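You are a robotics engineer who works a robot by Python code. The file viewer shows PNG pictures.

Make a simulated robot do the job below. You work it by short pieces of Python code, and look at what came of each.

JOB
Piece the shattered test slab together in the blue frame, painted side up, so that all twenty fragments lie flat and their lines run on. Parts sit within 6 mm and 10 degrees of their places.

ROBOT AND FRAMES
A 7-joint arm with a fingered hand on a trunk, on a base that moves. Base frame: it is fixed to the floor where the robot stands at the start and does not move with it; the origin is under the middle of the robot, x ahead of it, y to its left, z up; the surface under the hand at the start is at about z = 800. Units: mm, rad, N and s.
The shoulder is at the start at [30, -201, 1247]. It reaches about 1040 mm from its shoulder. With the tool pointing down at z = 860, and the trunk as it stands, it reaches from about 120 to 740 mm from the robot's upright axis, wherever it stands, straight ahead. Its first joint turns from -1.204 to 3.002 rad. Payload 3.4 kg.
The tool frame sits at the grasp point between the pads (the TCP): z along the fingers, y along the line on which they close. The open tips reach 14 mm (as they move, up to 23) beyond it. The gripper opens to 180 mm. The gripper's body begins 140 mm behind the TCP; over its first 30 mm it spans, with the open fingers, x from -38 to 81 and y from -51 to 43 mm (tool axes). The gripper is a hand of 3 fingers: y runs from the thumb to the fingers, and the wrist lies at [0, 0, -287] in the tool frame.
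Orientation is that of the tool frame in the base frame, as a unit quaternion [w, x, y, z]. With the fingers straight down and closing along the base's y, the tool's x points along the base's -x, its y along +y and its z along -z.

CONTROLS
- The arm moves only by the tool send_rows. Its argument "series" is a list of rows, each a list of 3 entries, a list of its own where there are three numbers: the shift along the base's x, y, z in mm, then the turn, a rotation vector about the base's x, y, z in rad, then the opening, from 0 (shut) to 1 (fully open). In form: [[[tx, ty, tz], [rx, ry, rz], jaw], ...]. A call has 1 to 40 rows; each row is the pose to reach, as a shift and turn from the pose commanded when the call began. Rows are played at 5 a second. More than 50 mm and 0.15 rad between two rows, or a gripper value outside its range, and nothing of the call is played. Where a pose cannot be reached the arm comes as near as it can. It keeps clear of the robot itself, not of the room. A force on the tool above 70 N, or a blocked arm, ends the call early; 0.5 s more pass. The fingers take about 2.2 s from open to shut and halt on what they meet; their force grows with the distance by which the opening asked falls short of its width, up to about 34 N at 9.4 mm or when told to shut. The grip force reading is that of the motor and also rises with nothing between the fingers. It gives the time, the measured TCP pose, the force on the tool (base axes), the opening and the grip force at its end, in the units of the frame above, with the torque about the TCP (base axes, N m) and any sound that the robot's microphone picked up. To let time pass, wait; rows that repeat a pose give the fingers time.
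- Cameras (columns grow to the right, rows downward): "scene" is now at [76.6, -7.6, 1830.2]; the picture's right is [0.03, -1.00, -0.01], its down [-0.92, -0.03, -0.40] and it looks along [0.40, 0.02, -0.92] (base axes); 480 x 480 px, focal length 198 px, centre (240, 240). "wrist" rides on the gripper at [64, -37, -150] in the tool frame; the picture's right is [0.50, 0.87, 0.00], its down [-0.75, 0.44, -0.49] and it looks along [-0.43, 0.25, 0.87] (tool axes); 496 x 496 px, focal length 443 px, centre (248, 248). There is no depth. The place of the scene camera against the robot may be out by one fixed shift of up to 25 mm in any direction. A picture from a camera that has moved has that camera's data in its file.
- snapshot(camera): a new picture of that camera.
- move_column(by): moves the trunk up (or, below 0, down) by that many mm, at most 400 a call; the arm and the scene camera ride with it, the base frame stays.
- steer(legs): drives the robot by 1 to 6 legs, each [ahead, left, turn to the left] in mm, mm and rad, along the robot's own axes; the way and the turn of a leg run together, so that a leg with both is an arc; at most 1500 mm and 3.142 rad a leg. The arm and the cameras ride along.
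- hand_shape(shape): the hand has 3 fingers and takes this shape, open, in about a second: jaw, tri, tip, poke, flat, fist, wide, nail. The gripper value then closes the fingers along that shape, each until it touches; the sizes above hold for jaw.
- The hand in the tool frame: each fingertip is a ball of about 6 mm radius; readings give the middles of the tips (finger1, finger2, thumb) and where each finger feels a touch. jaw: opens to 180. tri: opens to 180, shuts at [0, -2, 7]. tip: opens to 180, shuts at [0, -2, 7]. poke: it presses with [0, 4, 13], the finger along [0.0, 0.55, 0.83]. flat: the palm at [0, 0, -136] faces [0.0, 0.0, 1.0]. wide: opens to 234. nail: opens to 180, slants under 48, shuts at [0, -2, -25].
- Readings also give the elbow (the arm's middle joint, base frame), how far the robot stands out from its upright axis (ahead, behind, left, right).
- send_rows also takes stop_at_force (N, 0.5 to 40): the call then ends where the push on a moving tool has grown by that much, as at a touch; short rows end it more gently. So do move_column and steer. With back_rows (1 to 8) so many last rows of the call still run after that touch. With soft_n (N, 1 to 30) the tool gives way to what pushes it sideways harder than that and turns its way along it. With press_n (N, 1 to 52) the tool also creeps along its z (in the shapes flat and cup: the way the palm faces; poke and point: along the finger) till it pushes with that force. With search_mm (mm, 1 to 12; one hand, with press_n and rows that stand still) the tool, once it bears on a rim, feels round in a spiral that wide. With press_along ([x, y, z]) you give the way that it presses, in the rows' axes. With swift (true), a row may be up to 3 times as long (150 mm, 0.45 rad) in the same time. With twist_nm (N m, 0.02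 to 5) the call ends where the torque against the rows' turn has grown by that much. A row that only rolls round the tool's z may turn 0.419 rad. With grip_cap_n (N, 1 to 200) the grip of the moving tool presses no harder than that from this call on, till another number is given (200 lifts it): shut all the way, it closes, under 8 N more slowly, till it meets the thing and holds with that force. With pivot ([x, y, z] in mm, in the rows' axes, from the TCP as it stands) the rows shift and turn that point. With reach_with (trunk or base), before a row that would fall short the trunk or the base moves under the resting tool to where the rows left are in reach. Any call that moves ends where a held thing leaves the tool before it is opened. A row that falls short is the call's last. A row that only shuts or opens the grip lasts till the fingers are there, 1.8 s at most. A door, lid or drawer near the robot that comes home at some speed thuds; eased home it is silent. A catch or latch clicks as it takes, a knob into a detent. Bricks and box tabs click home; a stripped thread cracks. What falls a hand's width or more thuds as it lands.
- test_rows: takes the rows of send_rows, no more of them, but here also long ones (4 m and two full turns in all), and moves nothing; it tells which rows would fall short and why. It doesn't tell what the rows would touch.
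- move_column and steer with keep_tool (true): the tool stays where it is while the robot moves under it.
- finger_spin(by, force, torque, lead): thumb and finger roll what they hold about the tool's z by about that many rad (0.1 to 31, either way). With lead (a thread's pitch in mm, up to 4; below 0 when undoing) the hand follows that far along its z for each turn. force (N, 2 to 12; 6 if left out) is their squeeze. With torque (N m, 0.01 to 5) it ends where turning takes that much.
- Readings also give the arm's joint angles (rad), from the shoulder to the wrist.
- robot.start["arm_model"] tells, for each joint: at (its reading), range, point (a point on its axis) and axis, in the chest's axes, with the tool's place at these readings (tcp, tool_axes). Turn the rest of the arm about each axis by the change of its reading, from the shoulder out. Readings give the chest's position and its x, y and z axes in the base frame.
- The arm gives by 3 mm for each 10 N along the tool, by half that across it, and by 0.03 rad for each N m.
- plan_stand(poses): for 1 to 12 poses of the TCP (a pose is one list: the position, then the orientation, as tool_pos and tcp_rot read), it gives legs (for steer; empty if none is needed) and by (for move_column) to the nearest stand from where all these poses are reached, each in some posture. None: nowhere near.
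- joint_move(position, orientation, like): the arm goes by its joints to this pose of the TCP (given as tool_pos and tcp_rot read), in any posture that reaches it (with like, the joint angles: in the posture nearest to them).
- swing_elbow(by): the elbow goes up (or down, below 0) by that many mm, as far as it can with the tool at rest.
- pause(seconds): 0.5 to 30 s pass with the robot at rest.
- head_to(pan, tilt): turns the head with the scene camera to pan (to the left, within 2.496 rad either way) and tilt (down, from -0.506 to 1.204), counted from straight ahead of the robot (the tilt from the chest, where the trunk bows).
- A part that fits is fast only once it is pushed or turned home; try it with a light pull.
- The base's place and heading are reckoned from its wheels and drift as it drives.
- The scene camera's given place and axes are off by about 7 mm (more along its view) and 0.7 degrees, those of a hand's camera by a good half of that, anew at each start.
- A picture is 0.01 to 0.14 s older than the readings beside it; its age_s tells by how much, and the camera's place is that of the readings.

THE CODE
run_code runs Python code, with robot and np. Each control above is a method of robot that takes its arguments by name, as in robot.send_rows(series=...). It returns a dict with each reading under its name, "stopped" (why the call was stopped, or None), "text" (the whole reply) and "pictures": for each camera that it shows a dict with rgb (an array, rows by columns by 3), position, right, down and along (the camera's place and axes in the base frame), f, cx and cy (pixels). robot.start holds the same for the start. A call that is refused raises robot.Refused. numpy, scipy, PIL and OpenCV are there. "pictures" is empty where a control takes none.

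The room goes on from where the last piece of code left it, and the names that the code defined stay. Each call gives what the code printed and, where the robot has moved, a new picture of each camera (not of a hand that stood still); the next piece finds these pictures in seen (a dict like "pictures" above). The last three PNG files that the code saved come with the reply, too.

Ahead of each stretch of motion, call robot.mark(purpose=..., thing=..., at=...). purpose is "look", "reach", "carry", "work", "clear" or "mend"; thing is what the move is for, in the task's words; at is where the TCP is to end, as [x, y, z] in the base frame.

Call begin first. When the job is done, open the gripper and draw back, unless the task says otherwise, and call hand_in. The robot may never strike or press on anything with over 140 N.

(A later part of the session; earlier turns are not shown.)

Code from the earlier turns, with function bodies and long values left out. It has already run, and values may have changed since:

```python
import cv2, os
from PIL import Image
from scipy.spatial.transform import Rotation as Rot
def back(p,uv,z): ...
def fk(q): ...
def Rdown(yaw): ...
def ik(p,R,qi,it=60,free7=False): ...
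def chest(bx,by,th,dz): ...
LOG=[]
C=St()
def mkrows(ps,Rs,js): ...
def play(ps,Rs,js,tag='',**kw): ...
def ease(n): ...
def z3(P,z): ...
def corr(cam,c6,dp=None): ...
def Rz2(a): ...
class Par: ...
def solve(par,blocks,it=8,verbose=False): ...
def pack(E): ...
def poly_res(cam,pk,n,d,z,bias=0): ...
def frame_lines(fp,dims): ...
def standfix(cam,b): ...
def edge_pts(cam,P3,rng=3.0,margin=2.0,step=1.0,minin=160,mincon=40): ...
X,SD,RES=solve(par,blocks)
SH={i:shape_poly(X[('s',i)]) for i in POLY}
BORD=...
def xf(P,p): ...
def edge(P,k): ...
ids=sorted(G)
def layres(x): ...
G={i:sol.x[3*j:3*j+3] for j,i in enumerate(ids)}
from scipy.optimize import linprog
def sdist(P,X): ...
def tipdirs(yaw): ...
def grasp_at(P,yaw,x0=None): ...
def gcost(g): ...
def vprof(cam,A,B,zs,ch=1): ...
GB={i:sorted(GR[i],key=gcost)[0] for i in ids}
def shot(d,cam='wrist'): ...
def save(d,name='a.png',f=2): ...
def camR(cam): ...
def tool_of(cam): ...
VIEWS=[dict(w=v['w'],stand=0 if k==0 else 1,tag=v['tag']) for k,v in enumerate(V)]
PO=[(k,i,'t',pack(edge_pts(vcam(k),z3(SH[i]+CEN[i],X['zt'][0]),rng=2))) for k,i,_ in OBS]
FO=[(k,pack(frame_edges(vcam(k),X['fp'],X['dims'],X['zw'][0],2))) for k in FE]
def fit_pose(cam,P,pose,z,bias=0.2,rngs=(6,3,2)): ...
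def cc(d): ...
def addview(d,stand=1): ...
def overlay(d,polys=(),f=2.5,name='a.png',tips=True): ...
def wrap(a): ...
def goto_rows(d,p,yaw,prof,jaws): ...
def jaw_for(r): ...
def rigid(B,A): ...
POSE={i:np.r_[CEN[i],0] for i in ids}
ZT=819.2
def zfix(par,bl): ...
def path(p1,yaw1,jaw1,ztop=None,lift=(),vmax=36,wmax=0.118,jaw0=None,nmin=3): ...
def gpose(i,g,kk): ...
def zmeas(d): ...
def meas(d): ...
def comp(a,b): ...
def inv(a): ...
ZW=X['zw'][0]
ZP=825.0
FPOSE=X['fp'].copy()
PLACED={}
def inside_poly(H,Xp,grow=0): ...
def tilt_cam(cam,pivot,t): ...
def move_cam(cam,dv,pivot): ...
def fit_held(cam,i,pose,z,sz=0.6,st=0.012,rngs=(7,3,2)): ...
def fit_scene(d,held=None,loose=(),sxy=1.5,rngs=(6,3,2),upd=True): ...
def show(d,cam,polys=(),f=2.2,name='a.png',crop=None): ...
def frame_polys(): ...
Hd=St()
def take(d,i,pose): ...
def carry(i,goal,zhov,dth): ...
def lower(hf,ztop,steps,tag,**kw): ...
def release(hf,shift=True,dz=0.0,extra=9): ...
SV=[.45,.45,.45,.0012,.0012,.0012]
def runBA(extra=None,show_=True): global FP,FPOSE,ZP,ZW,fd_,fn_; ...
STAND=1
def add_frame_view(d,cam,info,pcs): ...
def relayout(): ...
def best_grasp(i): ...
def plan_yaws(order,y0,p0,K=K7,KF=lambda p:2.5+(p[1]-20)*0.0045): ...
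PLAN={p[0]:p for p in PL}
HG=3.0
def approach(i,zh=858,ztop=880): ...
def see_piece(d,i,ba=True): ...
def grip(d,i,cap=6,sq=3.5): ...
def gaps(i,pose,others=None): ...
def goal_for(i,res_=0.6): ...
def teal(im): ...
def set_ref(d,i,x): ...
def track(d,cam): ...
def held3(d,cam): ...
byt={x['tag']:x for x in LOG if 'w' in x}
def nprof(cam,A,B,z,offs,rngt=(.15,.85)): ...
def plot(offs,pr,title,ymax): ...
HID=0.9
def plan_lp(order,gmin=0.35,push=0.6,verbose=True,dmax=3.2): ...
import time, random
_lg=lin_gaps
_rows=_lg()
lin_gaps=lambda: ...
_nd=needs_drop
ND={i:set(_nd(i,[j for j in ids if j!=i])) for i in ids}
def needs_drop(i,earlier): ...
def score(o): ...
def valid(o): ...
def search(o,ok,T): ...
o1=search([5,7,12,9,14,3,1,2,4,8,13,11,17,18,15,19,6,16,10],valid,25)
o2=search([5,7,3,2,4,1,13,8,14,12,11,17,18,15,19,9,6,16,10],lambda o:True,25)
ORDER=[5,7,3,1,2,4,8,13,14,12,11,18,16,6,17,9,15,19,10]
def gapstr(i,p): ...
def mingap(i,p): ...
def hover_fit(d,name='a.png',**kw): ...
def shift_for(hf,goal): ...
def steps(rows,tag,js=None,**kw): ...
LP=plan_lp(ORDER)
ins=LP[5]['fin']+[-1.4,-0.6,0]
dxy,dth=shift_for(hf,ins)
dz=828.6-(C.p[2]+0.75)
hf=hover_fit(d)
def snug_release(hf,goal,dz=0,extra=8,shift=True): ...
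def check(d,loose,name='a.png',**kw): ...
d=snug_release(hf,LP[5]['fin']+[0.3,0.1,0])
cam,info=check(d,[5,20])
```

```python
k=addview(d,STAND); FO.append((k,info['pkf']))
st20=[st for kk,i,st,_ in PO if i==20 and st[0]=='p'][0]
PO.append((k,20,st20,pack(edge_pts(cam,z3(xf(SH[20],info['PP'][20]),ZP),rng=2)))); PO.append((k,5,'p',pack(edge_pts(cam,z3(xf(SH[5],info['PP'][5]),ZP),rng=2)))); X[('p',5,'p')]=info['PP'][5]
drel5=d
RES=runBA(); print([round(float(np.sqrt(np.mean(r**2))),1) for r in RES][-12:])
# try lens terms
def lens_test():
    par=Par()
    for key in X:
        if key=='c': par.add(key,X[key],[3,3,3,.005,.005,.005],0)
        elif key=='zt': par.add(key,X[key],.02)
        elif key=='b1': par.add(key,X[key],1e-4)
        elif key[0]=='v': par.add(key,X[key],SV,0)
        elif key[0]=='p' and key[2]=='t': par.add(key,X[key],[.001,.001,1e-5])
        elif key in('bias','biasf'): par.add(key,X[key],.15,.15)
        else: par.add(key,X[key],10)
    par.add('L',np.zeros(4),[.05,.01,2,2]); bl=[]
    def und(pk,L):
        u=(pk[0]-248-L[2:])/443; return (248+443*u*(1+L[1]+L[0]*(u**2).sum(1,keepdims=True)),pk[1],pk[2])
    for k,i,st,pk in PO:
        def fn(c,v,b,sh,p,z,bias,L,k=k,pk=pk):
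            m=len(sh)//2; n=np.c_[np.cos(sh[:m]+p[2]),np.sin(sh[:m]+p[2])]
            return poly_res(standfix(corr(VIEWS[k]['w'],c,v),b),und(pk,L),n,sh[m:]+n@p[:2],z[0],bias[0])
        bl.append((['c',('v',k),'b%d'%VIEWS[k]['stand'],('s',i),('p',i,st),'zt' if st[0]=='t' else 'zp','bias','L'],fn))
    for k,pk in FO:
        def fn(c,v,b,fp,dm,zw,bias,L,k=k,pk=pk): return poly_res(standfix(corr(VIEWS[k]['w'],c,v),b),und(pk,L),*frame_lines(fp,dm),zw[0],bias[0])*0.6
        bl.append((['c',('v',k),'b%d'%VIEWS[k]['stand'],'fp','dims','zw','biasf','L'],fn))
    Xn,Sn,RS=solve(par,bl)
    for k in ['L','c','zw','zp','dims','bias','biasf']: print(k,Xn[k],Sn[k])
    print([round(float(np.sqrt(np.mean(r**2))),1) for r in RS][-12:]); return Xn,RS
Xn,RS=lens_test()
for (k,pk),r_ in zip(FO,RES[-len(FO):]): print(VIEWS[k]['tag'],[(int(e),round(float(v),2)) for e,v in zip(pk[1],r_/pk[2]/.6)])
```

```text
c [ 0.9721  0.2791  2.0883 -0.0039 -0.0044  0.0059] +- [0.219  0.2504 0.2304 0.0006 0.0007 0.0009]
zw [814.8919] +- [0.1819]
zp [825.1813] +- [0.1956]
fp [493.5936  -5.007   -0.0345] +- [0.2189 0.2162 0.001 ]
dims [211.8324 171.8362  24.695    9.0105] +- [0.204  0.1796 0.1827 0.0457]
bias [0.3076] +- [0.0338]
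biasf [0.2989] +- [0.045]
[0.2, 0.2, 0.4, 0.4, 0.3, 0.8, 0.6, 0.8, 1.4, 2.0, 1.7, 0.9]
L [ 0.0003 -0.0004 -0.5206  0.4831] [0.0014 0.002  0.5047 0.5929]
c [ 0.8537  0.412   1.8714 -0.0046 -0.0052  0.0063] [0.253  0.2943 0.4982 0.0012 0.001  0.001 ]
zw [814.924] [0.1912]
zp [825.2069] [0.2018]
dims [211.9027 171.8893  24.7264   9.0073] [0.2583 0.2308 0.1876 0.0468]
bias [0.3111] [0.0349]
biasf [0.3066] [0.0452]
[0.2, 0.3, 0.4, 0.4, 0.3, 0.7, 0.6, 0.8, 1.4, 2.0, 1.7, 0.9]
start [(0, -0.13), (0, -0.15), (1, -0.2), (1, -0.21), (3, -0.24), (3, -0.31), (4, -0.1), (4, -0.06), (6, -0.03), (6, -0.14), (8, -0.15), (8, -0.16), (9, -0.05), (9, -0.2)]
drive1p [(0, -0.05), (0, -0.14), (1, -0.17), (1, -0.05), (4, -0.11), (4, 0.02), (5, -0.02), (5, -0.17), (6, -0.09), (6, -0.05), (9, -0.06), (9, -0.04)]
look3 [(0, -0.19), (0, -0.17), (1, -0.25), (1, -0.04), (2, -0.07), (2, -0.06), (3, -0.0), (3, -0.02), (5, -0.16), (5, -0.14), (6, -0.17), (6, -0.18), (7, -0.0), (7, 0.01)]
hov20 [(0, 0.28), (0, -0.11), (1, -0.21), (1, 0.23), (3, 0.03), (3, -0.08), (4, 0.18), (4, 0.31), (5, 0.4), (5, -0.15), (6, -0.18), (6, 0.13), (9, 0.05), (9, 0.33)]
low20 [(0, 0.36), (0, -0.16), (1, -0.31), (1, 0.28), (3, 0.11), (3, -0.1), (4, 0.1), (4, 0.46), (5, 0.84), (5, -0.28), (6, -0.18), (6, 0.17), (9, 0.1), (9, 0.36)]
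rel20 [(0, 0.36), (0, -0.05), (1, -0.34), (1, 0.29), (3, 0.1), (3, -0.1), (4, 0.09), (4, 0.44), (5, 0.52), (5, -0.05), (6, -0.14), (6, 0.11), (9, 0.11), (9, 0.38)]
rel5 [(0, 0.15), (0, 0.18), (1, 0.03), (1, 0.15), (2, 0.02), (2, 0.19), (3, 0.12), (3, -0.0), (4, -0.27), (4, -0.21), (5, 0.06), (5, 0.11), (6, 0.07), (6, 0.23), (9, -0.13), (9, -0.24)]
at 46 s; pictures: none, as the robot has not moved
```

```python
SV=[.5,.5,.5,.0025,.0025,.0015]
RES=runBA(); print([round(float(np.sqrt(np.mean(r**2))),1) for r in RES][-8:]); relayout()
PLACED[20]=comp(inv(FPOSE),X[('p',20,st20)]); PLACED[5]=comp(inv(FPOSE),X[('p',5,'p')]); check(drel5,[5,20],name=None)
lin_gaps=_lg
def plan_lp(order,gmin=0.35,push=0.6,verbose=True,dmax=3.0):
    rows=lin_gaps(); done=[i for i in PLACED if i not in order]; rank={i:-1 for i in done}; rank.update({i:k for k,i in enumerate(order)})
    nv=[0]; lo=[];hi=[];cost=[]
    def var(l,h,c=0): lo.append(l);hi.append(h);cost.append(c); nv[0]+=1; return nv[0]-1
    A=[];b=[]
    def ge(terms,rhs): A.append([(j,-c) for j,c in terms]); b.append(-rhs)
    def absc(terms,off,w):
        t=var(0,None,w); ge([(t,1)]+terms,off); ge([(t,1)]+[(j,-c) for j,c in terms],-off)
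    cur={i:np.r_[PLACED[i][:2]-G[i][:2],wrap(PLACED[i][2]-G[i][2])] for i in done}
    F={i:[var(-dmax-1,dmax+1),var(-dmax-1,dmax+1),var(-.08,.08)] if i in done else [var(-dmax,dmax),var(-dmax,dmax),var(-.04,.04)] for i in ids}
    for i in ids:
        for m,sc in enumerate((1,1,30)):
            if i in done: absc([(F[i][m],sc)],cur[i][m]*sc,push*10)
            else: absc([(F[i][m],sc)],0,0.12 if m<2 else 0.4)
    I={i:[var(None,None) for _ in range(3)] for i in order}; Cc={}
    for i in order:
        Cc[i]=[var(-3,1.0,-8),var(0,.5,-3),var(0,.5,-1),var(0,.3,-.5)]
        for m,sc in enumerate((1,1,30)): absc([(I[i][m],sc),(F[i][m],-sc)],0,0.03 if m<2 else .1)
    drop={i:needs_drop(i,[j for j in ids if rank[j]<rank[i]]) for i in order}
    T=lambda V_,J:[(V_[m],J[m]) for m in range(3)]
    for a,b_,g0,Ja,Jb in rows:
        both=a in done and (b_ is None or b_ in done)
        gm=-0.5 if both else (0.8 if (b_ is None and drop[a]) else gmin)
        sl=var(0,None,20); ge(T(F[a],Ja)+(T(F[b_],Jb) if b_ else [])+[(sl,1)],gm-g0)
        if both: continue
        if b_ is None:
            if not drop[a]: ge(T(I[a],Ja)+[(c,-1) for c in Cc[a]],-g0)
        else:
            (l,Jl),(e,Je)=((a,Ja),(b_,Jb)) if rank[a]>rank[b_] else ((b_,Jb),(a,Ja))
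            ge(T(I[l],Jl)+T(F[e],Je)+[(c,-1) for c in Cc[l]],-g0)
    M=np.zeros((len(A),nv[0]))
    for r_,t in enumerate(A):
        for j,c in t: M[r_,j]+=c
    r=linprog(cost,A_ub=M,b_ub=b,bounds=list(zip(lo,hi)),method='highs'); x=r.x
    out={i:dict(fin=G[i]+x[F[i]],ins=G[i]+x[I[i]],c=x[Cc[i]].sum(),drop=drop[i]) for i in order}
    if verbose:
        print('LP',round(r.fun,1),' '.join('%d%s:c%.1f(%.1f,%.1f)'%(i,'D' if drop[i] else '',out[i]['c'],*x[F[i]][:2]) for i in order))
        mv={i:(x[F[i]]-cur[i]).round(2).tolist() for i in done if np.abs((x[F[i]]-cur[i])*[1,1,30]).max()>.15}
        if mv: print('  wants moved',mv)
    return out
def todo(): return [i for i in ORDER if i not in PLACED]
LP=plan_lp(todo())
def path(p1,yaw1,jaw1,ztop=None,lift=(),vmax=36,wmax=0.118,nmin=3,land=(6,2,0),zland=12):
    """lift steps, one eased arc to zland above p1, and a short straight way down"""
    p1=np.array(p1,float); ps=[];Rs=[];js=[]; j0=C.jaw
    for h in lift: ps.append(C.p+[0,0,h]);Rs.append(C.R);js.append(j0)
    p0=ps[-1] if ps else C.p; pe=p1+[0,0,zland]
    n=int(max(nmin,np.ceil(np.linalg.norm(pe-p0)/vmax),np.ceil(abs(yaw1-C.yaw)/wmax)))
    e=ease(n); bump=0 if ztop is None else max(0,ztop-(p0[2]+pe[2])/2)
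    for k,t in enumerate(e):
        u=(k+1)/n; p=p0+(pe-p0)*t; p[2]=p0[2]+(pe[2]-p0[2])*(1-(1-u)**2 if pe[2]>p0[2] else u*u)+bump*abs(np.sin(np.pi*u))**0.7*(u<1)
        ps.append(p);Rs.append(Rdown(C.yaw+(yaw1-C.yaw)*t));js.append(j0+(jaw1-j0)*min(1,t*1.6))
    for h in land: ps.append(p1+[0,0,h]);Rs.append(Rs[-1]);js.append(js[-1])
    return ps,Rs,js
def reach_ok(L):
    tr=robot.test_rows(series=mkrows(*L))['text']
    if 'every row is in reach' not in tr: print(tr); return False
    return True
def approach(i,zh=852,ztop=884,lift=(7,19)):
    g=GB[i]; xy,yaw=gpose(i,g,PLAN[i][1]); tgt=np.r_[xy,zh]
    L=path(tgt,yaw,jaw_for(g['r']+9),ztop=ztop,lift=lift,land=(4,0),zland=11)
    if not reach_ok(L): return None
    robot.mark(purpose='reach',thing='fragment %d'%i,at=[float(x) for x in np.r_[xy,ZT+HG]])
    d=play(*L,tag='pre%d'%i); C.yaw=yaw; d['cmd']=np.r_[C.p,C.yaw]; shot(d); print('pre',i,d['stopped'],'q',d['joint angles'],'elbow',d['elbow'],'meas-cmd',(meas(d)[0]-C.p).round(1)); return d
def grip(d,i,cap=6,sq=3.5):
    g=best_grasp(i); xy,yaw=gpose(i,g,PLAN[i][1]); GB[i]=g; tgt=np.r_[xy,ZT+HG-0.5*d.get('dz',0)]
    j=jaw_for(g['r']+5); jg=(2*(g['r']-6)-sq)/180
    ps,Rs,js,ny=goto_rows(d,tgt,yaw,[(1,.25),(1,.62),(1,.9),(1,1),(1,1),(1,1)],[j,j,j,j,jg,jg])
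    d=play(ps,Rs,js,tag='grip%d'%i,grip_cap_n=cap); C.yaw=ny; d['cmd']=np.r_[C.p,C.yaw]; shot(d)
    x,res=fit_held(cc(d),i,POSE[i],ZT,sz=1.0,st=0.004,rngs=(10,5,3,2))
    print('grip: gap',d['finger_gap'],'want',round(2*(g['r']-6),1),'gf',d['grip_force'],'touch',d.get('touch'),'F',d.get('mean force'),'meas-cmd',(meas(d)[0]-C.p).round(1))
    tp,Rt=tool_of(d['w']); print('  moved',(x[:3]-POSE[i]).round(3),'tilt',x[4:].round(3),'h vis',round(tp[2]-x[3],2),'h read',round(zmeas(d)-ZT,2),'res',res.round(1))
    tpm,ym=meas(d); Hd.i=i; Hd.rel=comp(inv(np.r_[tp[:2],ym]),x[:3]); Hd.h=0.5*(tp[2]-x[3]+zmeas(d)-ZT); set_ref(d,i,x); POSE[i]=x[:3].copy()
    show(d,cc(d),[(z3(xf(SH[i],x[:3]),x[3]),(255,0,255))],name='b.png',f=1.5)
    t=d.get('touch'); d['ok']=bool(d['grip_force']>2.5 and t is not None and len([a for a in t if a is not None])==3 and abs(d['finger_gap']-2*(g['r']-6))<4 and np.abs(res).max()<1.0 and Hd.h<4.8)
    return d
FF=np.array([0.9,2.2,0.9])
def carry(i,goal,dth,clear=3.5):
    tw=comp(comp(FPOSE,goal),inv(Hd.rel)); yaw=C.yaw+dth+wrap(tw[2]-C.yaw-dth); tgt=np.r_[tw[:2],ZP+18+clear+Hd.h]-FF
    L=path(tgt,yaw,C.jaw,ztop=tgt[2]+24,lift=(5,17,33),vmax=33,land=(6,2,0),zland=12)
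    if not reach_ok(L): return None
    robot.mark(purpose='carry',thing='fragment %d'%i,at=[float(x) for x in np.r_[tw[:2],ZP+Hd.h]])
    d=play(*L,tag='hov%d'%i); C.yaw=yaw; d['cmd']=np.r_[C.p,C.yaw]; shot(d); print('hov',i,d['stopped'],'q',d['joint angles'],'gf',d['grip_force']); return d
d=approach(7); see_piece(d,7); d=grip(d,7); print(d['ok'])
```

```text
c [ 0.8739  0.3715  1.9793 -0.0038 -0.0042  0.0059] +- [0.2603 0.2882 0.2535 0.001  0.001  0.001 ]
zw [814.8942] +- [0.2025]
zp [825.2287] +- [0.2121]
fp [493.4404  -4.9867  -0.0343] +- [0.2519 0.2495 0.0011]
dims [211.973  171.9862  24.708    9.0173] +- [0.2252 0.2009 0.1852 0.0461]
bias [0.3039] +- [0.0343]
biasf [0.2983] +- [0.0451]
[0.3, 0.7, 0.6, 0.8, 1.4, 2.0, 1.7, 0.9]
gap, margin [1.9461 2.0615] rms 0.244
rel5 F [-0.36, 0.15, -0.25] gap 42.4 dv [0.454 0.808 0.124 0.001 0.001 0.001] nf 8 {'F': 0.8, 20: 0.3, 5: 0.2} tool-cmd [0.63 1.23 1.31]
   5 off [0.81 0.06] 0.0 gaps 20*:1.3/1.3 w0:0.4/0.4 | z +0.15 tilt [-0.002 -0.001]
   20 off [-0.7  -0.03] -0.0 gaps 5*:1.3/1.3 w0:1.8/1.8 | z +0.07 tilt [-0.     0.002]
LP -174.6 7D:c2.3(-0.0,-0.0) 3D:c2.3(0.3,-0.4) 1:c2.3(-0.7,-0.7) 2D:c2.3(-0.0,0.3) 4:c2.3(0.5,1.1) 8D:c2.3(-0.4,-1.1) 13D:c2.0(-0.4,-0.8) 14D:c2.3(1.1,-0.3) 12D:c1.7(-1.0,-0.3) 11D:c2.3(0.2,0.3) 18D:c2.3(-0.0,0.2) 16D:c2.3(0.8,-0.0) 6D:c1.7(2.2,-0.0) 17D:c1.0(-0.0,-0.0) 9D:c1.7(2.1,-2.4) 15D:c2.3(-0.1,-0.0) 19D:c2.0(-0.4,-0.1) 10D:c1.5(-0.0,-0.0)
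pre 7 None q [1.335, 0.714, -1.339, 0.997, -1.773, 1.504, 1.408] elbow [477.9, -183.8, 1175.0] meas-cmd [-0.6  0.5  1.8]
seen 7 0.89 [ 0.632 -1.265 -0.   ] [-0.1 -0.1 -0.   0.  -0.2 -0.1 -0.1 -0.1]
gap, margin [1.947  2.0799] rms 0.252
v [-0.2886  0.4393  0.2002  0.0021  0.0009  0.0004] [-0.  -0.  -0.  -0.  -0.  -0.  -0.1 -0.1]
grip: gap 55.2 want 56.6 gf 5.9 touch [[25.4, 14.8, 6.7], [-26.2, 13.7, 7.0], [-2.1, -29.0, 7.6]] F [-0.3, -0.37, -0.42] meas-cmd [-0.6  0.2  1.6]
  moved [0.57  0.596 0.013] tilt [-0. -0.] h vis 2.71 h read 2.75 res [-0.  0.  0. -0.  0. -0. -0.  0.]
True
at 53 s; pictures: scene, wrist, b.png
```

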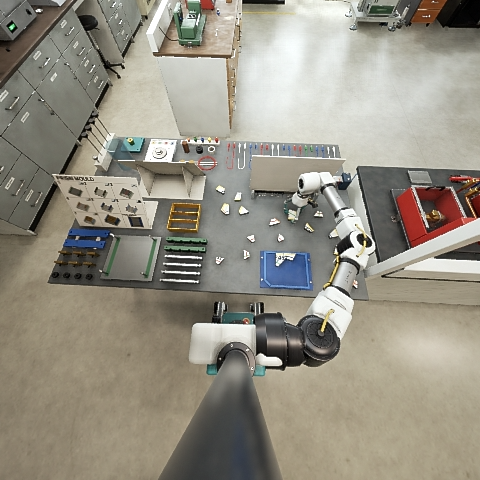

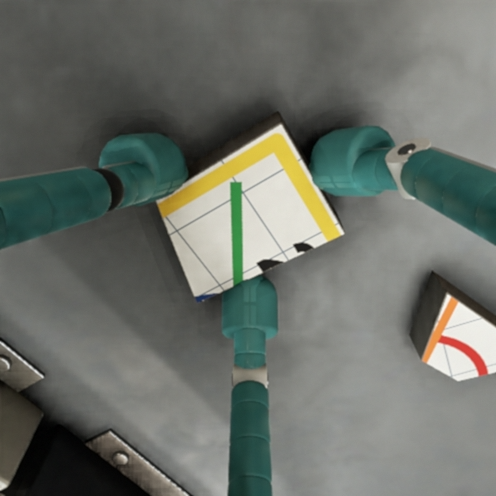

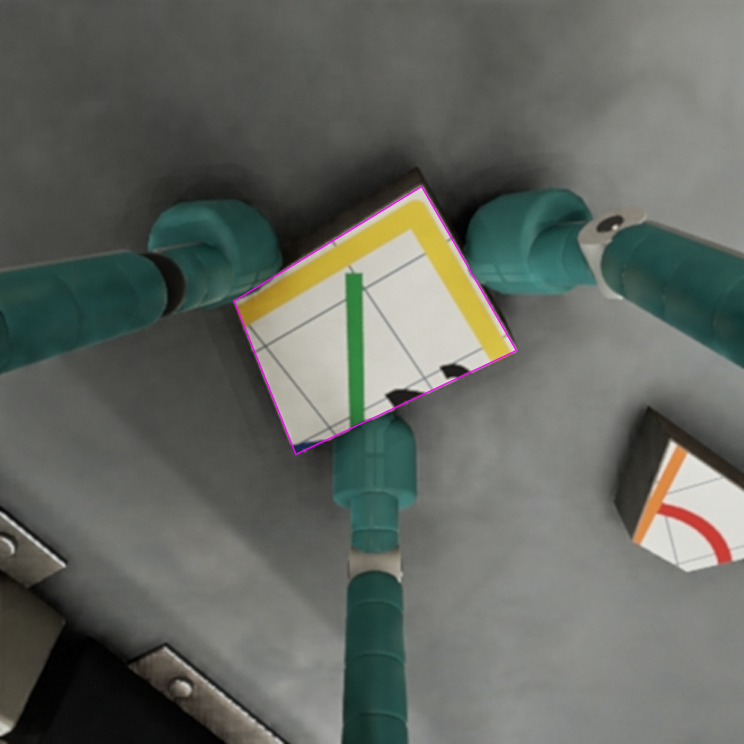

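```python
FF=np.array([0.6,1.2,1.3])
LP=plan_lp(todo(),verbose=False); print(gapstr(7,LP[7]['ins']),'|',gapstr(7,LP[7]['fin']))
d=carry(7,LP[7]['ins'],PLAN[7][3]); hf=hover_fit(d)
```

```text
20*:2.4/2.3 w0:1.1/1.1 w1:-0.0/0.1 | 20*:1.2/1.1 w0:1.1/1.1 w1:1.2/1.3
would fall short: row 30, 31, 32, 33 (row 30: joint 6, 7 at its end (1 is at the shoulder); short by 3.0 mm and 2.077 rad; another posture of the arm reaches the last pose; with reach_with the robot looks for a place from which the rows are in reach)
fingertips at the last pose, as now bent (base frame): [[585.0, 71.0, 843.0], [534.0, 46.0, 842.0], [538.0, 102.0, 843.0]]
Traceback (most recent call last):
  File "code38", line 4, in <module>
    d=carry(7,LP[7]['ins'],PLAN[7][3]); hf=hover_fit(d)
                                           ~~~~~~~~~^^^
  File "code34", line 7, in hover_fit
    i=Hd.i; x,u,rms=track(d,cc(d))
                            ~~^^^
  File "code17", line 48, in cc
    def cc(d): return corr(d['w'],X['c'])
                           ~^^^^^
TypeError: 'NoneType' object is not subscriptable
at 53 s; pictures: scene, wrist
```

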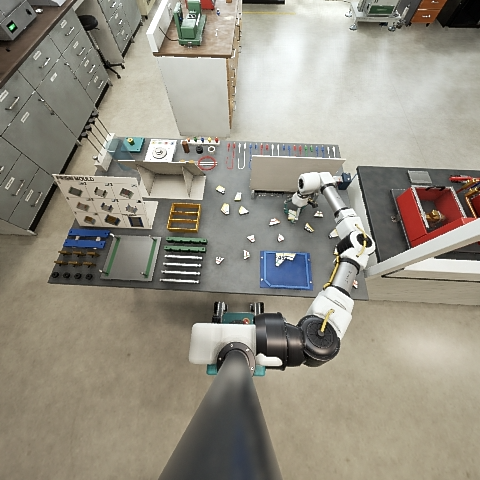

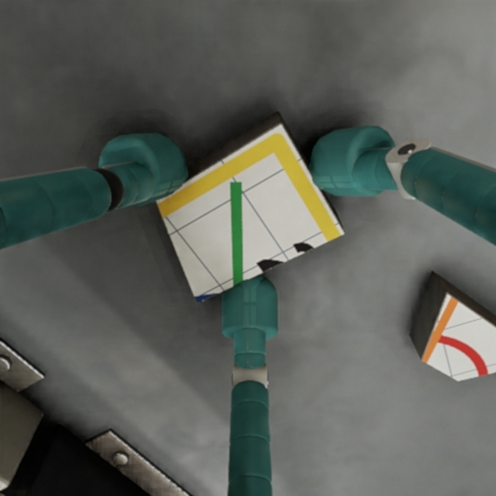

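```python
def mkrows(ps,Rs,js):
    rows=[]; prev=np.zeros(3)
    for p,R,j in zip(ps,Rs,js):
        v=Rot.from_matrix(R@C.R.T).as_rotvec(); a=np.linalg.norm(v)
        if a>1e-6:
            v2=v/a*(a-2*np.pi)
            if np.linalg.norm(v2-prev)<np.linalg.norm(v-prev): v=v2
        prev=v; rows.append([[float(x) for x in p-C.p],[float(x) for x in v],float(np.clip(j,0,1))])
    return rows
d=carry(7,LP[7]['ins'],PLAN[7][3]); hf=hover_fit(d)
```

```text
hov 7 None q [1.314, 0.955, -1.524, 2.04, -1.808, 1.477, -0.953] gf 4.4
hov7  F [-0.2, -0.7, -0.8] dv [-0.519  0.887  0.074 -0.    -0.001 -0.002] nf 8 rms 1.1 tool-cmd [-0.75  0.66  2.02]
  top z 846.83 (+21.6) h 3.4 tilt [0.006 0.   ] slip [ 1.06 -0.48 -0.67  0.01 -0.   -0.01] rms 8.7 | off [-2.54  1.02] -0.2 | gaps 20*:2.3/1.9 w0:3.7/3.6 w1:0.3/0.1
at 60 s; pictures: scene, wrist, a.png
```

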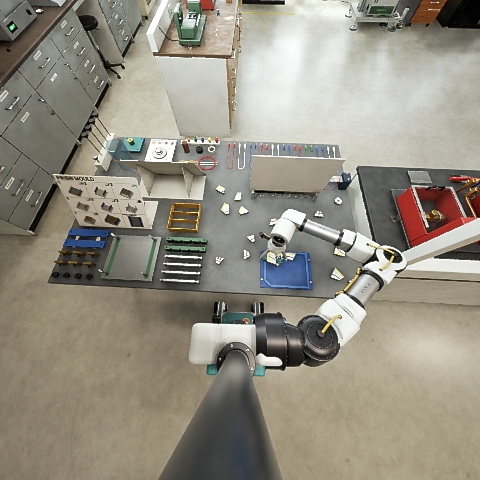

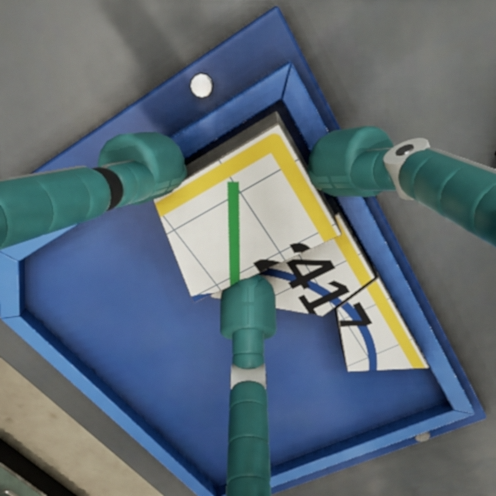

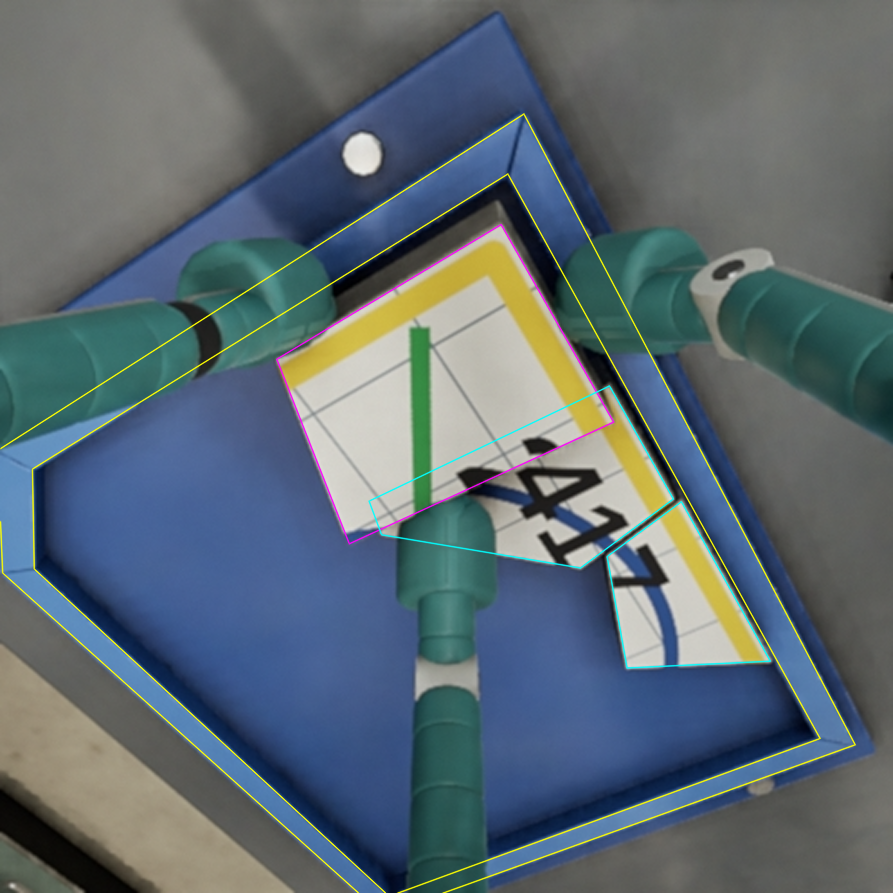

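```python
ZF=13.6
def insert(hf,goal,drop,tag,first=None):
    dxy,dth=shift_for(hf,goal); dz=(ZP+ZF-hf['tp'][2]) if drop else max(ZP+0.5-hf['x'][3],ZW+13.2-hf['tp'][2])
    clear=hf['x'][3]-18-ZP; big=np.linalg.norm(dxy)+30*abs(dth)
    zs=([-max(0,clear-2.2)] if big>0.5 else [])+([-max(0,clear-1.5)] if big>1.5 else [])
    z=-clear+0.3
    while z>dz+1.2: zs.append(z); z-=2.0 if z>-clear-2 else 3.5
    zs+=[dz,dz]
    print('  insert shift',dxy.round(2),round(dth,3),np.round(zs,1))
    return steps([(*dxy,z,dth) for z in zs],tag,stop_at_force=2.5)
d=insert(hf,LP[7]['ins']+[0,-0.3,0],True,'low7'); hf=hover_fit(d)
```

```text
insert shift [ 2.52 -0.2 ] 0.004 [ -1.4  -2.1  -3.3  -5.3  -7.3 -11.4 -11.4]
low7  F [0.5, 0.9, -1.0] dv [0.733 1.081 0.776 0.001 0.001 0.   ] nf 7 rms 1.4 tool-cmd [-0.43  1.23  1.65]
  top z 835.16 (+9.9) h 3.3 tilt [0.006 0.002] slip [ 1.01 -0.52 -0.62  0.01 -0.   -0.01] rms 8.9 | off [0.33 1.51] -0.4 | gaps 20*:2.9/2.3 w0:0.9/0.6 w1:-0.1/-0.4
at 62 s; pictures: scene, wrist, a.png
```

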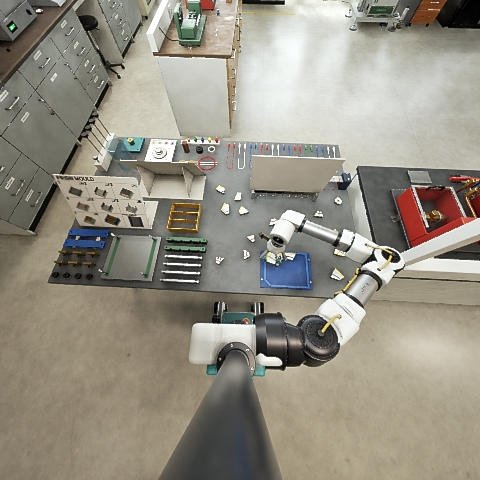

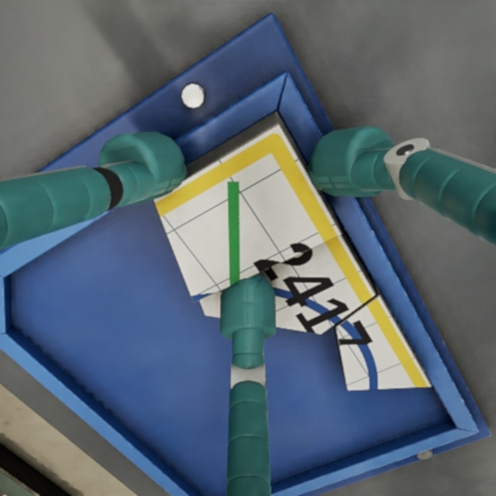

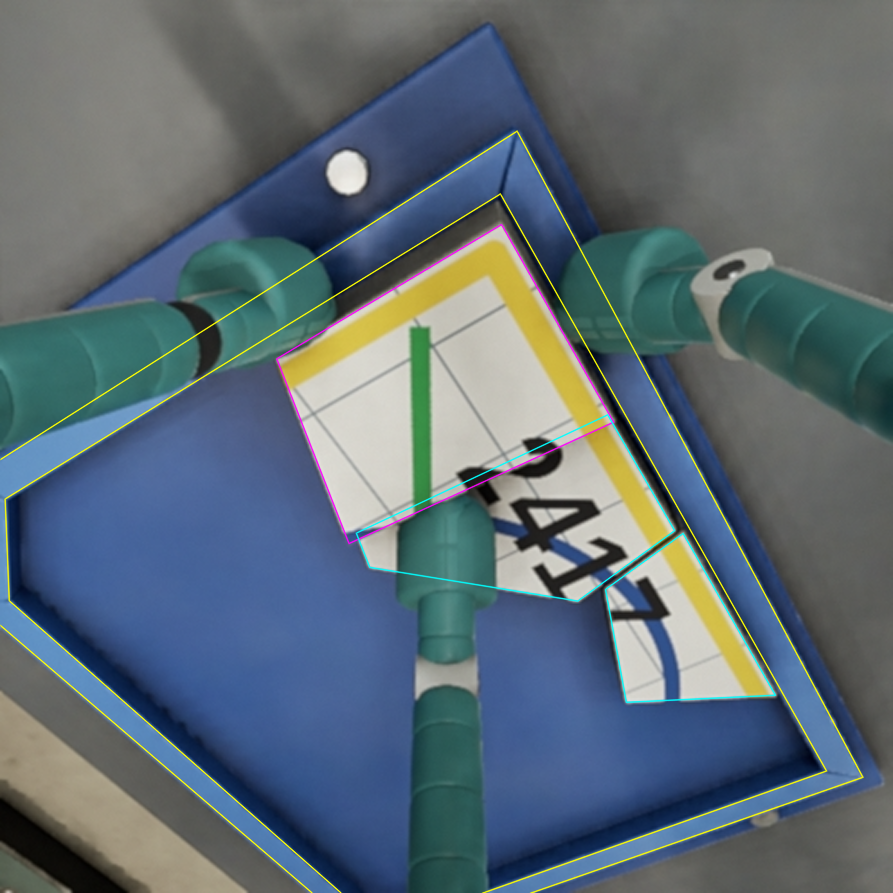

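```python
def nudge(hf,goal,tag,dz=0):
    dxy,dth=shift_for(hf,goal); print('  nudge',dxy.round(2),round(dth,3)); return steps([(*dxy,dz,dth)]*2,tag)
def wallgap(i,p): return min([(gp-HID).min() for j,gp in gaps(i,p) if isinstance(j,str)]+[9])
def let_go(hf,extra=8):
    i=Hd.i; robot.mark(purpose='clear',thing='fragment %d'%i,at=[float(v) for v in hf['tp']+[0,0,20]])
    d=steps([(0,0,0,0)],'rel%d'%i,[(C.last['finger_gap']+extra)/180]); PLACED[i]=hf['now'].copy(); print(d['text'].split('\n')[-1] if 'sound' in d['text'] else '',end=''); return d
d=nudge(hf,G[7]+[-0.1,-0.4,0],'snug7'); hf=hover_fit(d,name='b.png')
if wallgap(7,hf['now'])>0.7:
    d=let_go(hf); cam,info=check(d,[7,20])
```

```text
nudge [-0.51 -1.87] 0.007
snug7  F [0.0, 0.9, 0.3] dv [-0.044  0.984  0.219  0.001  0.001 -0.001] nf 7 rms 1.4 tool-cmd [-0.57  2.05  1.4 ]
  top z 834.72 (+9.5) h 3.5 tilt [0.008 0.   ] slip [ 1.06 -0.55 -0.81  0.01 -0.   -0.01] rms 9.1 | off [-0.35  0.46] 0.3 | gaps 20*:1.4/1.6 w0:1.3/1.6 w1:0.5/0.9
at 62 s; pictures: scene, wrist, b.png
```

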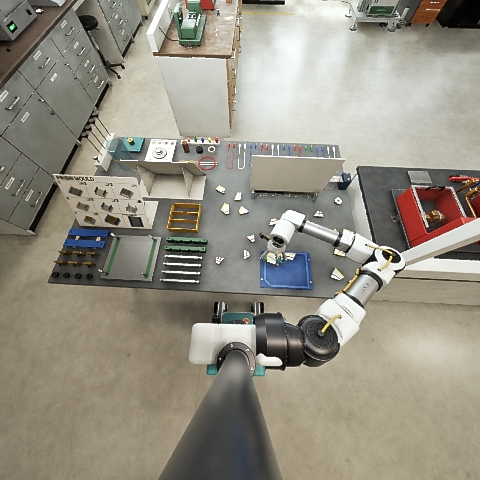

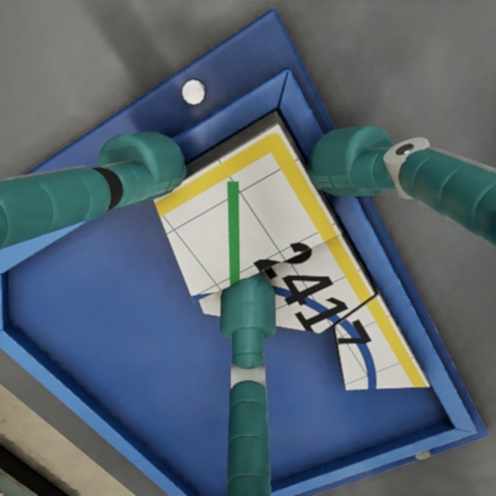

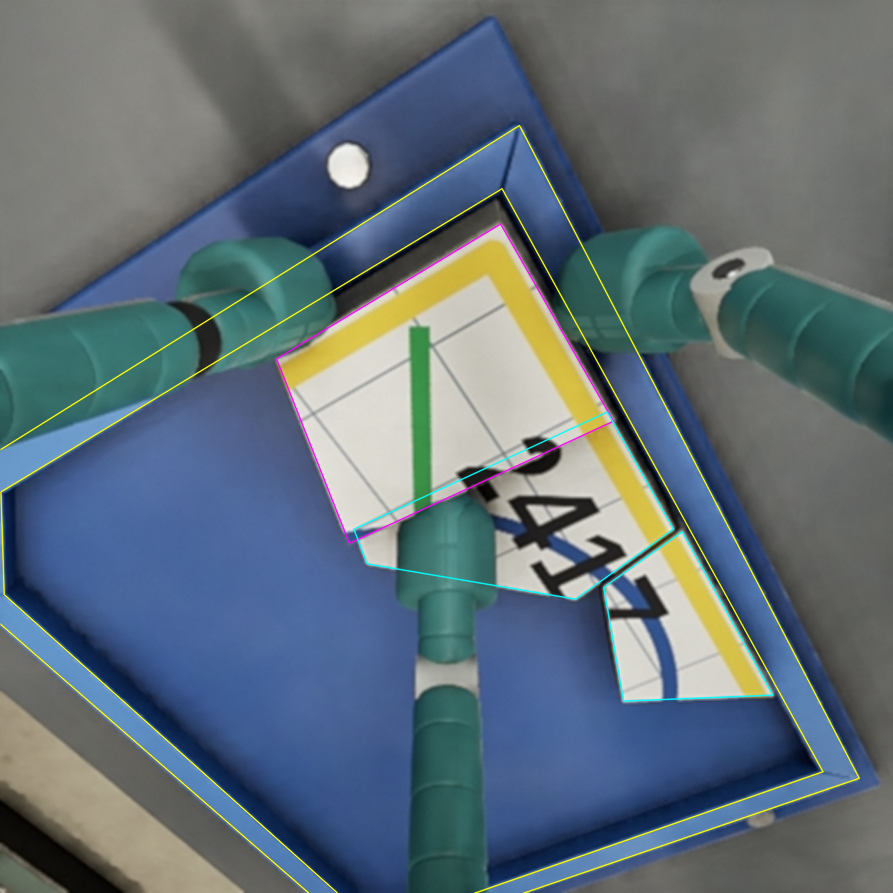

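```python
robot.mark(purpose='carry',thing='fragment 7',at=[float(v) for v in hf['tp']])
d=snug_release(hf,hf['now']+[0.1,-0.7,0]); print(d['text'].split('\n')[-2:]); cam,info=check(d,[7,20])
```

```text
shift [ 0.08 -0.7 ] 0.0 4
['chest axes: [[0.9994, -0.0045, -0.0354], [0.0047, 1.0, 0.0044], [0.0354, -0.0046, 0.9994]]', 'head pan, tilt: [0.03, 1.159]']
rel7 F [-0.01, 0.47, 0.5] gap 61.5 dv [-0.844 -0.105 -0.832 -0.    -0.001  0.001] nf 7 {'F': 1.4, 20: 0.1, 5: 0.4, 7: 0.3} tool-cmd [0.   1.65 1.52]
   7 off [-1.02  0.24] 0.7 gaps 20*:1.0/1.7 w0:1.8/2.5 w1:0.6/1.3 | z -0.08 tilt [-0.003 -0.   ]
   20 off [-0.86 -0.07] 0.1 gaps 5*:1.2/1.2 7*:1.7/1.0 w0:1.9/2.0 | z +0.04 tilt [ 0.    -0.001]
at 64 s; pictures: scene, wrist, a.png
```

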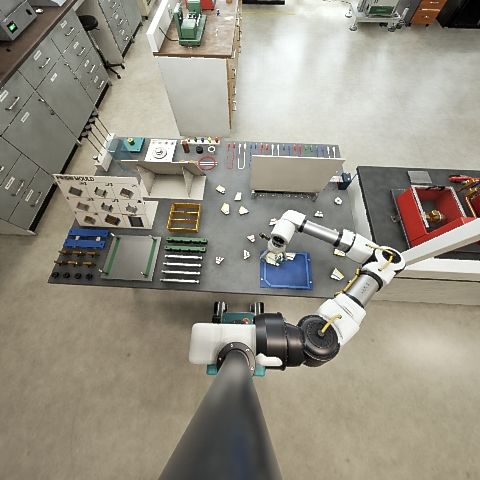

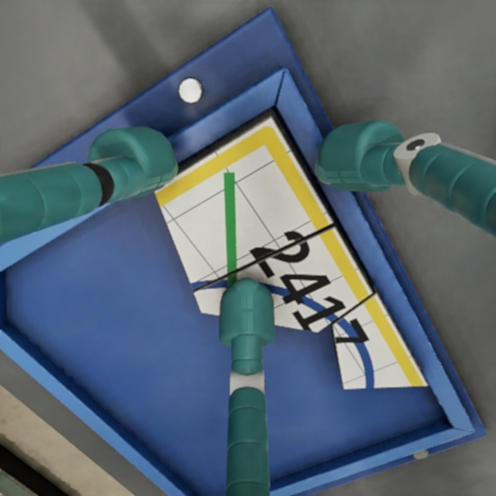

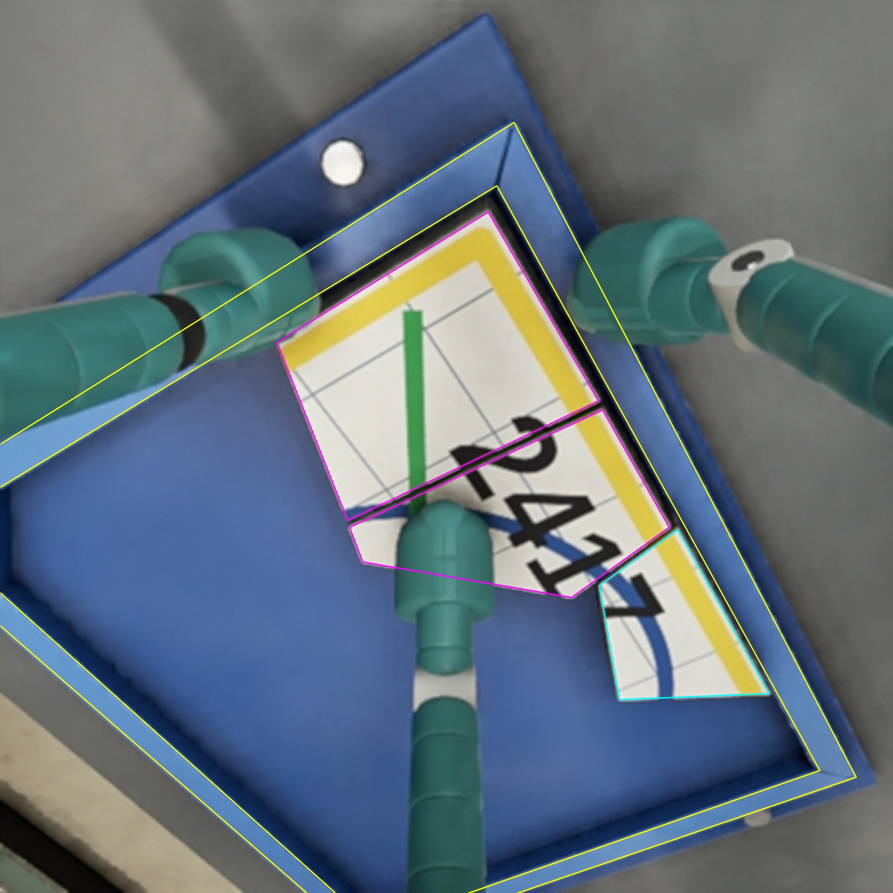

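```python
def Kfor(st,pts,qn,verbose=False):
    c,A=chest(*st); out=[]
    for p in pts:
        q=qn.copy(); t0,R0_,_,_=fk(q); pt=A.T@(np.array(p)-c); yaw=2.0
        for a in np.linspace(.2,1,5): q,e,P_=ik(t0+(pt-t0)*a,A.T@Rdown(yaw),q,free7=True)
        out.append(q[6]+yaw)
        if verbose: print(np.round(p),'e %.3f'%e,q[:6].round(2),'K %.2f'%out[-1],'elbow',(c+A@P_[3]).round())
    return out
qn=np.array(d['joint angles']); qn[6]=0.5
stB=(210,475,0.42,0); lst=[3,1,2,4,8,13,14]
Kp=Kfor(stB,[np.r_[POSE[i][:2],850] for i in lst],qn,True); Kq=Kfor(stB,[np.r_[comp(FPOSE,G[i])[:2],870] for i in lst],qn,True)
def plan_yaws(order,y0,p0,Kp,Kq,lim=2.45):
    cur=[(0,y0,np.array(p0[:2]),[])]
    for i,kp,kq in zip(order,Kp,Kq):
        nxt=[]; g=GB[i]; gw=comp(FPOSE,G[i]); d0=wrap(gw[2]-POSE[i][2])
        for kk in range(-6,9):
            xy,y=gpose(i,g,kk)
            if abs(kp-y)>lim: continue
            for dth in (d0,d0-np.sign(d0)*2*np.pi):
                if abs(dth)>3.8 or abs(kq-(y+dth))>lim: continue
                opts=[(c+max(np.linalg.norm(xy-p)/36,abs(y-yy)/.118)+abs(y-yy)+max(np.linalg.norm(xy-gw[:2])/32,abs(dth)/.118),l) for c,yy,p,l in cur]
                c,l=min(opts,key=lambda t:t[0]); nxt.append((c,y+dth,gw[:2],l+[(i,kk,round(float(y),2),round(float(dth),2))]))
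        cur=nxt
    return min(cur,key=lambda t:t[0])[3]
print(C.yaw,plan_yaws(lst,C.yaw+.42,[641,481],Kp,Kq)); LP=plan_lp(todo())
dd=byt['look2']; cam=cc(dd); print('board foot',back(cam,[[150,268],[165,272],[140,330]],810),'board corner',back(cam,[[157,338]],830),back(cam,[[157,338]],850),'shelf',back(cam,[[428,380]],805))
```

```text
[855. 329. 850.] e 0.000 [ 1.31  1.15 -1.45  1.48 -1.68  1.41] K 2.32 elbow [ 620.   67. 1197.]
[997. 368. 850.] e 0.000 [ 1.38  0.77 -1.43  0.76 -1.67  1.44] K 1.97 elbow [ 686.  199. 1185.]
[945. 256. 850.] e 0.001 [ 1.33  1.09 -1.43  1.07 -1.63  1.41] K 1.97 elbow [ 636.   88. 1194.]
[844. 225. 850.] e 0.000 [ 1.27  1.36 -1.46  1.5  -1.63  1.36] K 2.14 elbow [ 569.   11. 1214.]
[ 737. -152.  850.] e 0.000 [ 1.22  1.83 -1.7   1.13 -1.24  1.16] K 1.21 elbow [ 416.  -70. 1269.]
[ 598. -304.  850.] e 0.000 [ 1.4   1.99 -2.01  0.86 -1.06  1.17] K 0.73 elbow [ 347.  -81. 1261.]
[ 465. -268.  850.] e 0.000 [ 1.33  2.34 -2.    1.27 -1.15  1.05] K 0.76 elbow [ 221.  -66. 1301.]
[551. -76. 870.] e 0.000 [ 1.19  2.32 -1.76  1.82 -1.4   1.02] K 1.42 elbow [ 243.  -64. 1337.]
[427. -79. 870.] e 0.000 [ 0.84  2.51 -1.96  1.99 -1.13  0.61] K 1.10 elbow [ 220.  -15. 1441.]
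[502.  76. 870.] e 0.000 [ 1.1   2.35 -1.71  2.29 -1.63  0.96] K 1.92 elbow [ 242.  -57. 1362.]
[435.  70. 870.] e 0.000 [ 0.44  2.42 -1.69  2.37 -1.51  0.33] K 1.84 elbow [ 333.    6. 1493.]
[420. -31. 870.] e 0.000 [ 0.73  2.52 -1.94  2.14 -1.18  0.49] K 1.22 elbow [ 241.   -5. 1466.]
[434.  27. 870.] e 0.000 [ 0.52  2.46 -1.81  2.27 -1.28  0.34] K 1.48 elbow [ 303.    3. 1489.]
[507. -90. 870.] e 0.000 [ 1.18  2.41 -1.82  1.85 -1.38  0.98] K 1.33 elbow [ 209.  -52. 1349.]
3.6194182328102658 [(3, 2, 4.4, -1.3), (1, 1, 2.57, -2.57), (2, 1, 2.46, -1.63), (4, 0, 0.79, 1.11), (8, 1, 2.41, -2.18), (13, 0, 0.47, 0.24), (14, 0, 0.42, -0.69)]
LP -164.1 3D:c2.3(0.3,-0.4) 1:c2.3(-0.8,-0.8) 2D:c2.3(-0.6,0.3) 4:c2.3(0.3,1.0) 8D:c2.3(-0.4,-1.2) 13D:c2.0(-0.4,-1.1) 14D:c2.3(1.1,-0.4) 12D:c1.7(-1.0,-0.3) 11D:c2.3(-0.0,0.4) 18D:c2.3(-0.0,0.1) 16D:c2.3(0.9,0.0) 6D:c1.7(2.3,-0.0) 17D:c1.0(-0.2,-0.0) 9D:c1.7(2.1,-2.4) 15D:c2.3(-0.0,-0.0) 19D:c1.9(-0.4,-0.4) 10D:c1.5(-0.0,-0.0)
board foot [[ 938.8389  159.8324  810.    ]
 [ 936.1287  173.4569  810.    ]
 [1010.5701  179.7779  810.    ]] board corner [[994.0068 194.6255 830.    ]] [[976.1879 190.7052 850.    ]] shelf [[927.398  478.6101 805.    ]]
at 64 s; pictures: none, as the robot has not moved
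```

```python
stB=(220,450,0.33,0); lst=[3,2,1]
Kp=Kfor(stB,[np.r_[POSE[i][:2],850] for i in lst],qn,True); Kq=Kfor(stB,[np.r_[comp(FPOSE,G[i])[:2],870] for i in lst],qn,True)
byt={x['tag']:x for x in LOG if 'w' in x}
# board: bottom edge seen in drive1p and look2, left edge in look2
c1,c2=cc(byt['drive1p']),cc(byt['look2'])
Image.fromarray(np.hstack([cv2.resize(byt['look2']['w']['rgb'][200:496,0:260],None,fx=3,fy=3,interpolation=cv2.INTER_CUBIC),cv2.resize(byt['drive1p']['w']['rgb'][200:496,0:260],None,fx=3,fy=3,interpolation=cv2.INTER_CUBIC)])).save('a.png')
cols=[(255,0,0),(0,255,0),(0,255,255),(255,255,0)]
sc=byt['look3']['s']; im=cv2.resize(sc['rgb'][140:230,200:360],None,fx=7,fy=7,interpolation=cv2.INTER_CUBIC); Image.fromarray(im).save('b.png')
for z in (820,830,840,850,860): print(z,back(c2,[[157,338],[0,281]],z).round(),back(c2,[[133,495]],z+120).round())
print(back(sc,[[200+52/7,140+115/7]],1100))
```

```text
[855. 329. 850.] e 0.000 [ 1.33  0.99 -1.45  1.44 -1.71  1.44] K 2.36 elbow [ 630.   56. 1187.]
[945. 256. 850.] e 0.000 [ 1.35  0.93 -1.44  1.05 -1.67  1.44] K 2.01 elbow [ 642.   75. 1188.]
[997. 368. 850.] e 0.000 [ 1.4   0.6  -1.43  0.68 -1.7   1.45] K 1.98 elbow [ 687.  196. 1183.]
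[551. -76. 870.] e 0.000 [ 1.18  2.22 -1.69  1.9  -1.46  1.06] K 1.54 elbow [ 239. -101. 1328.]
[502.  76. 870.] e 0.000 [ 1.14  2.2  -1.65  2.35 -1.7   1.05] K 2.07 elbow [ 249. -101. 1336.]
[427. -79. 870.] e 0.000 [ 1.12  2.51 -1.85  2.07 -1.45  0.89] K 1.36 elbow [ 147.  -54. 1377.]
820 [[1003.  197.  820.]
 [1011.   47.  820.]] [[1056.  222.  940.]]
830 [[ 994.  195.  830.]
 [1001.   50.  830.]] [[1039.  218.  950.]]
840 [[985. 193. 840.]
 [992.  52. 840.]] [[1023.  213.  960.]]
850 [[976. 191. 850.]
 [983.  55. 850.]] [[1006.  209.  970.]]
860 [[967. 189. 860.]
 [974.  58. 860.]] [[990. 205. 980.]]
[[ 986.7713  422.5729 1100.    ]]
at 64 s; pictures: a.png, b.png
```

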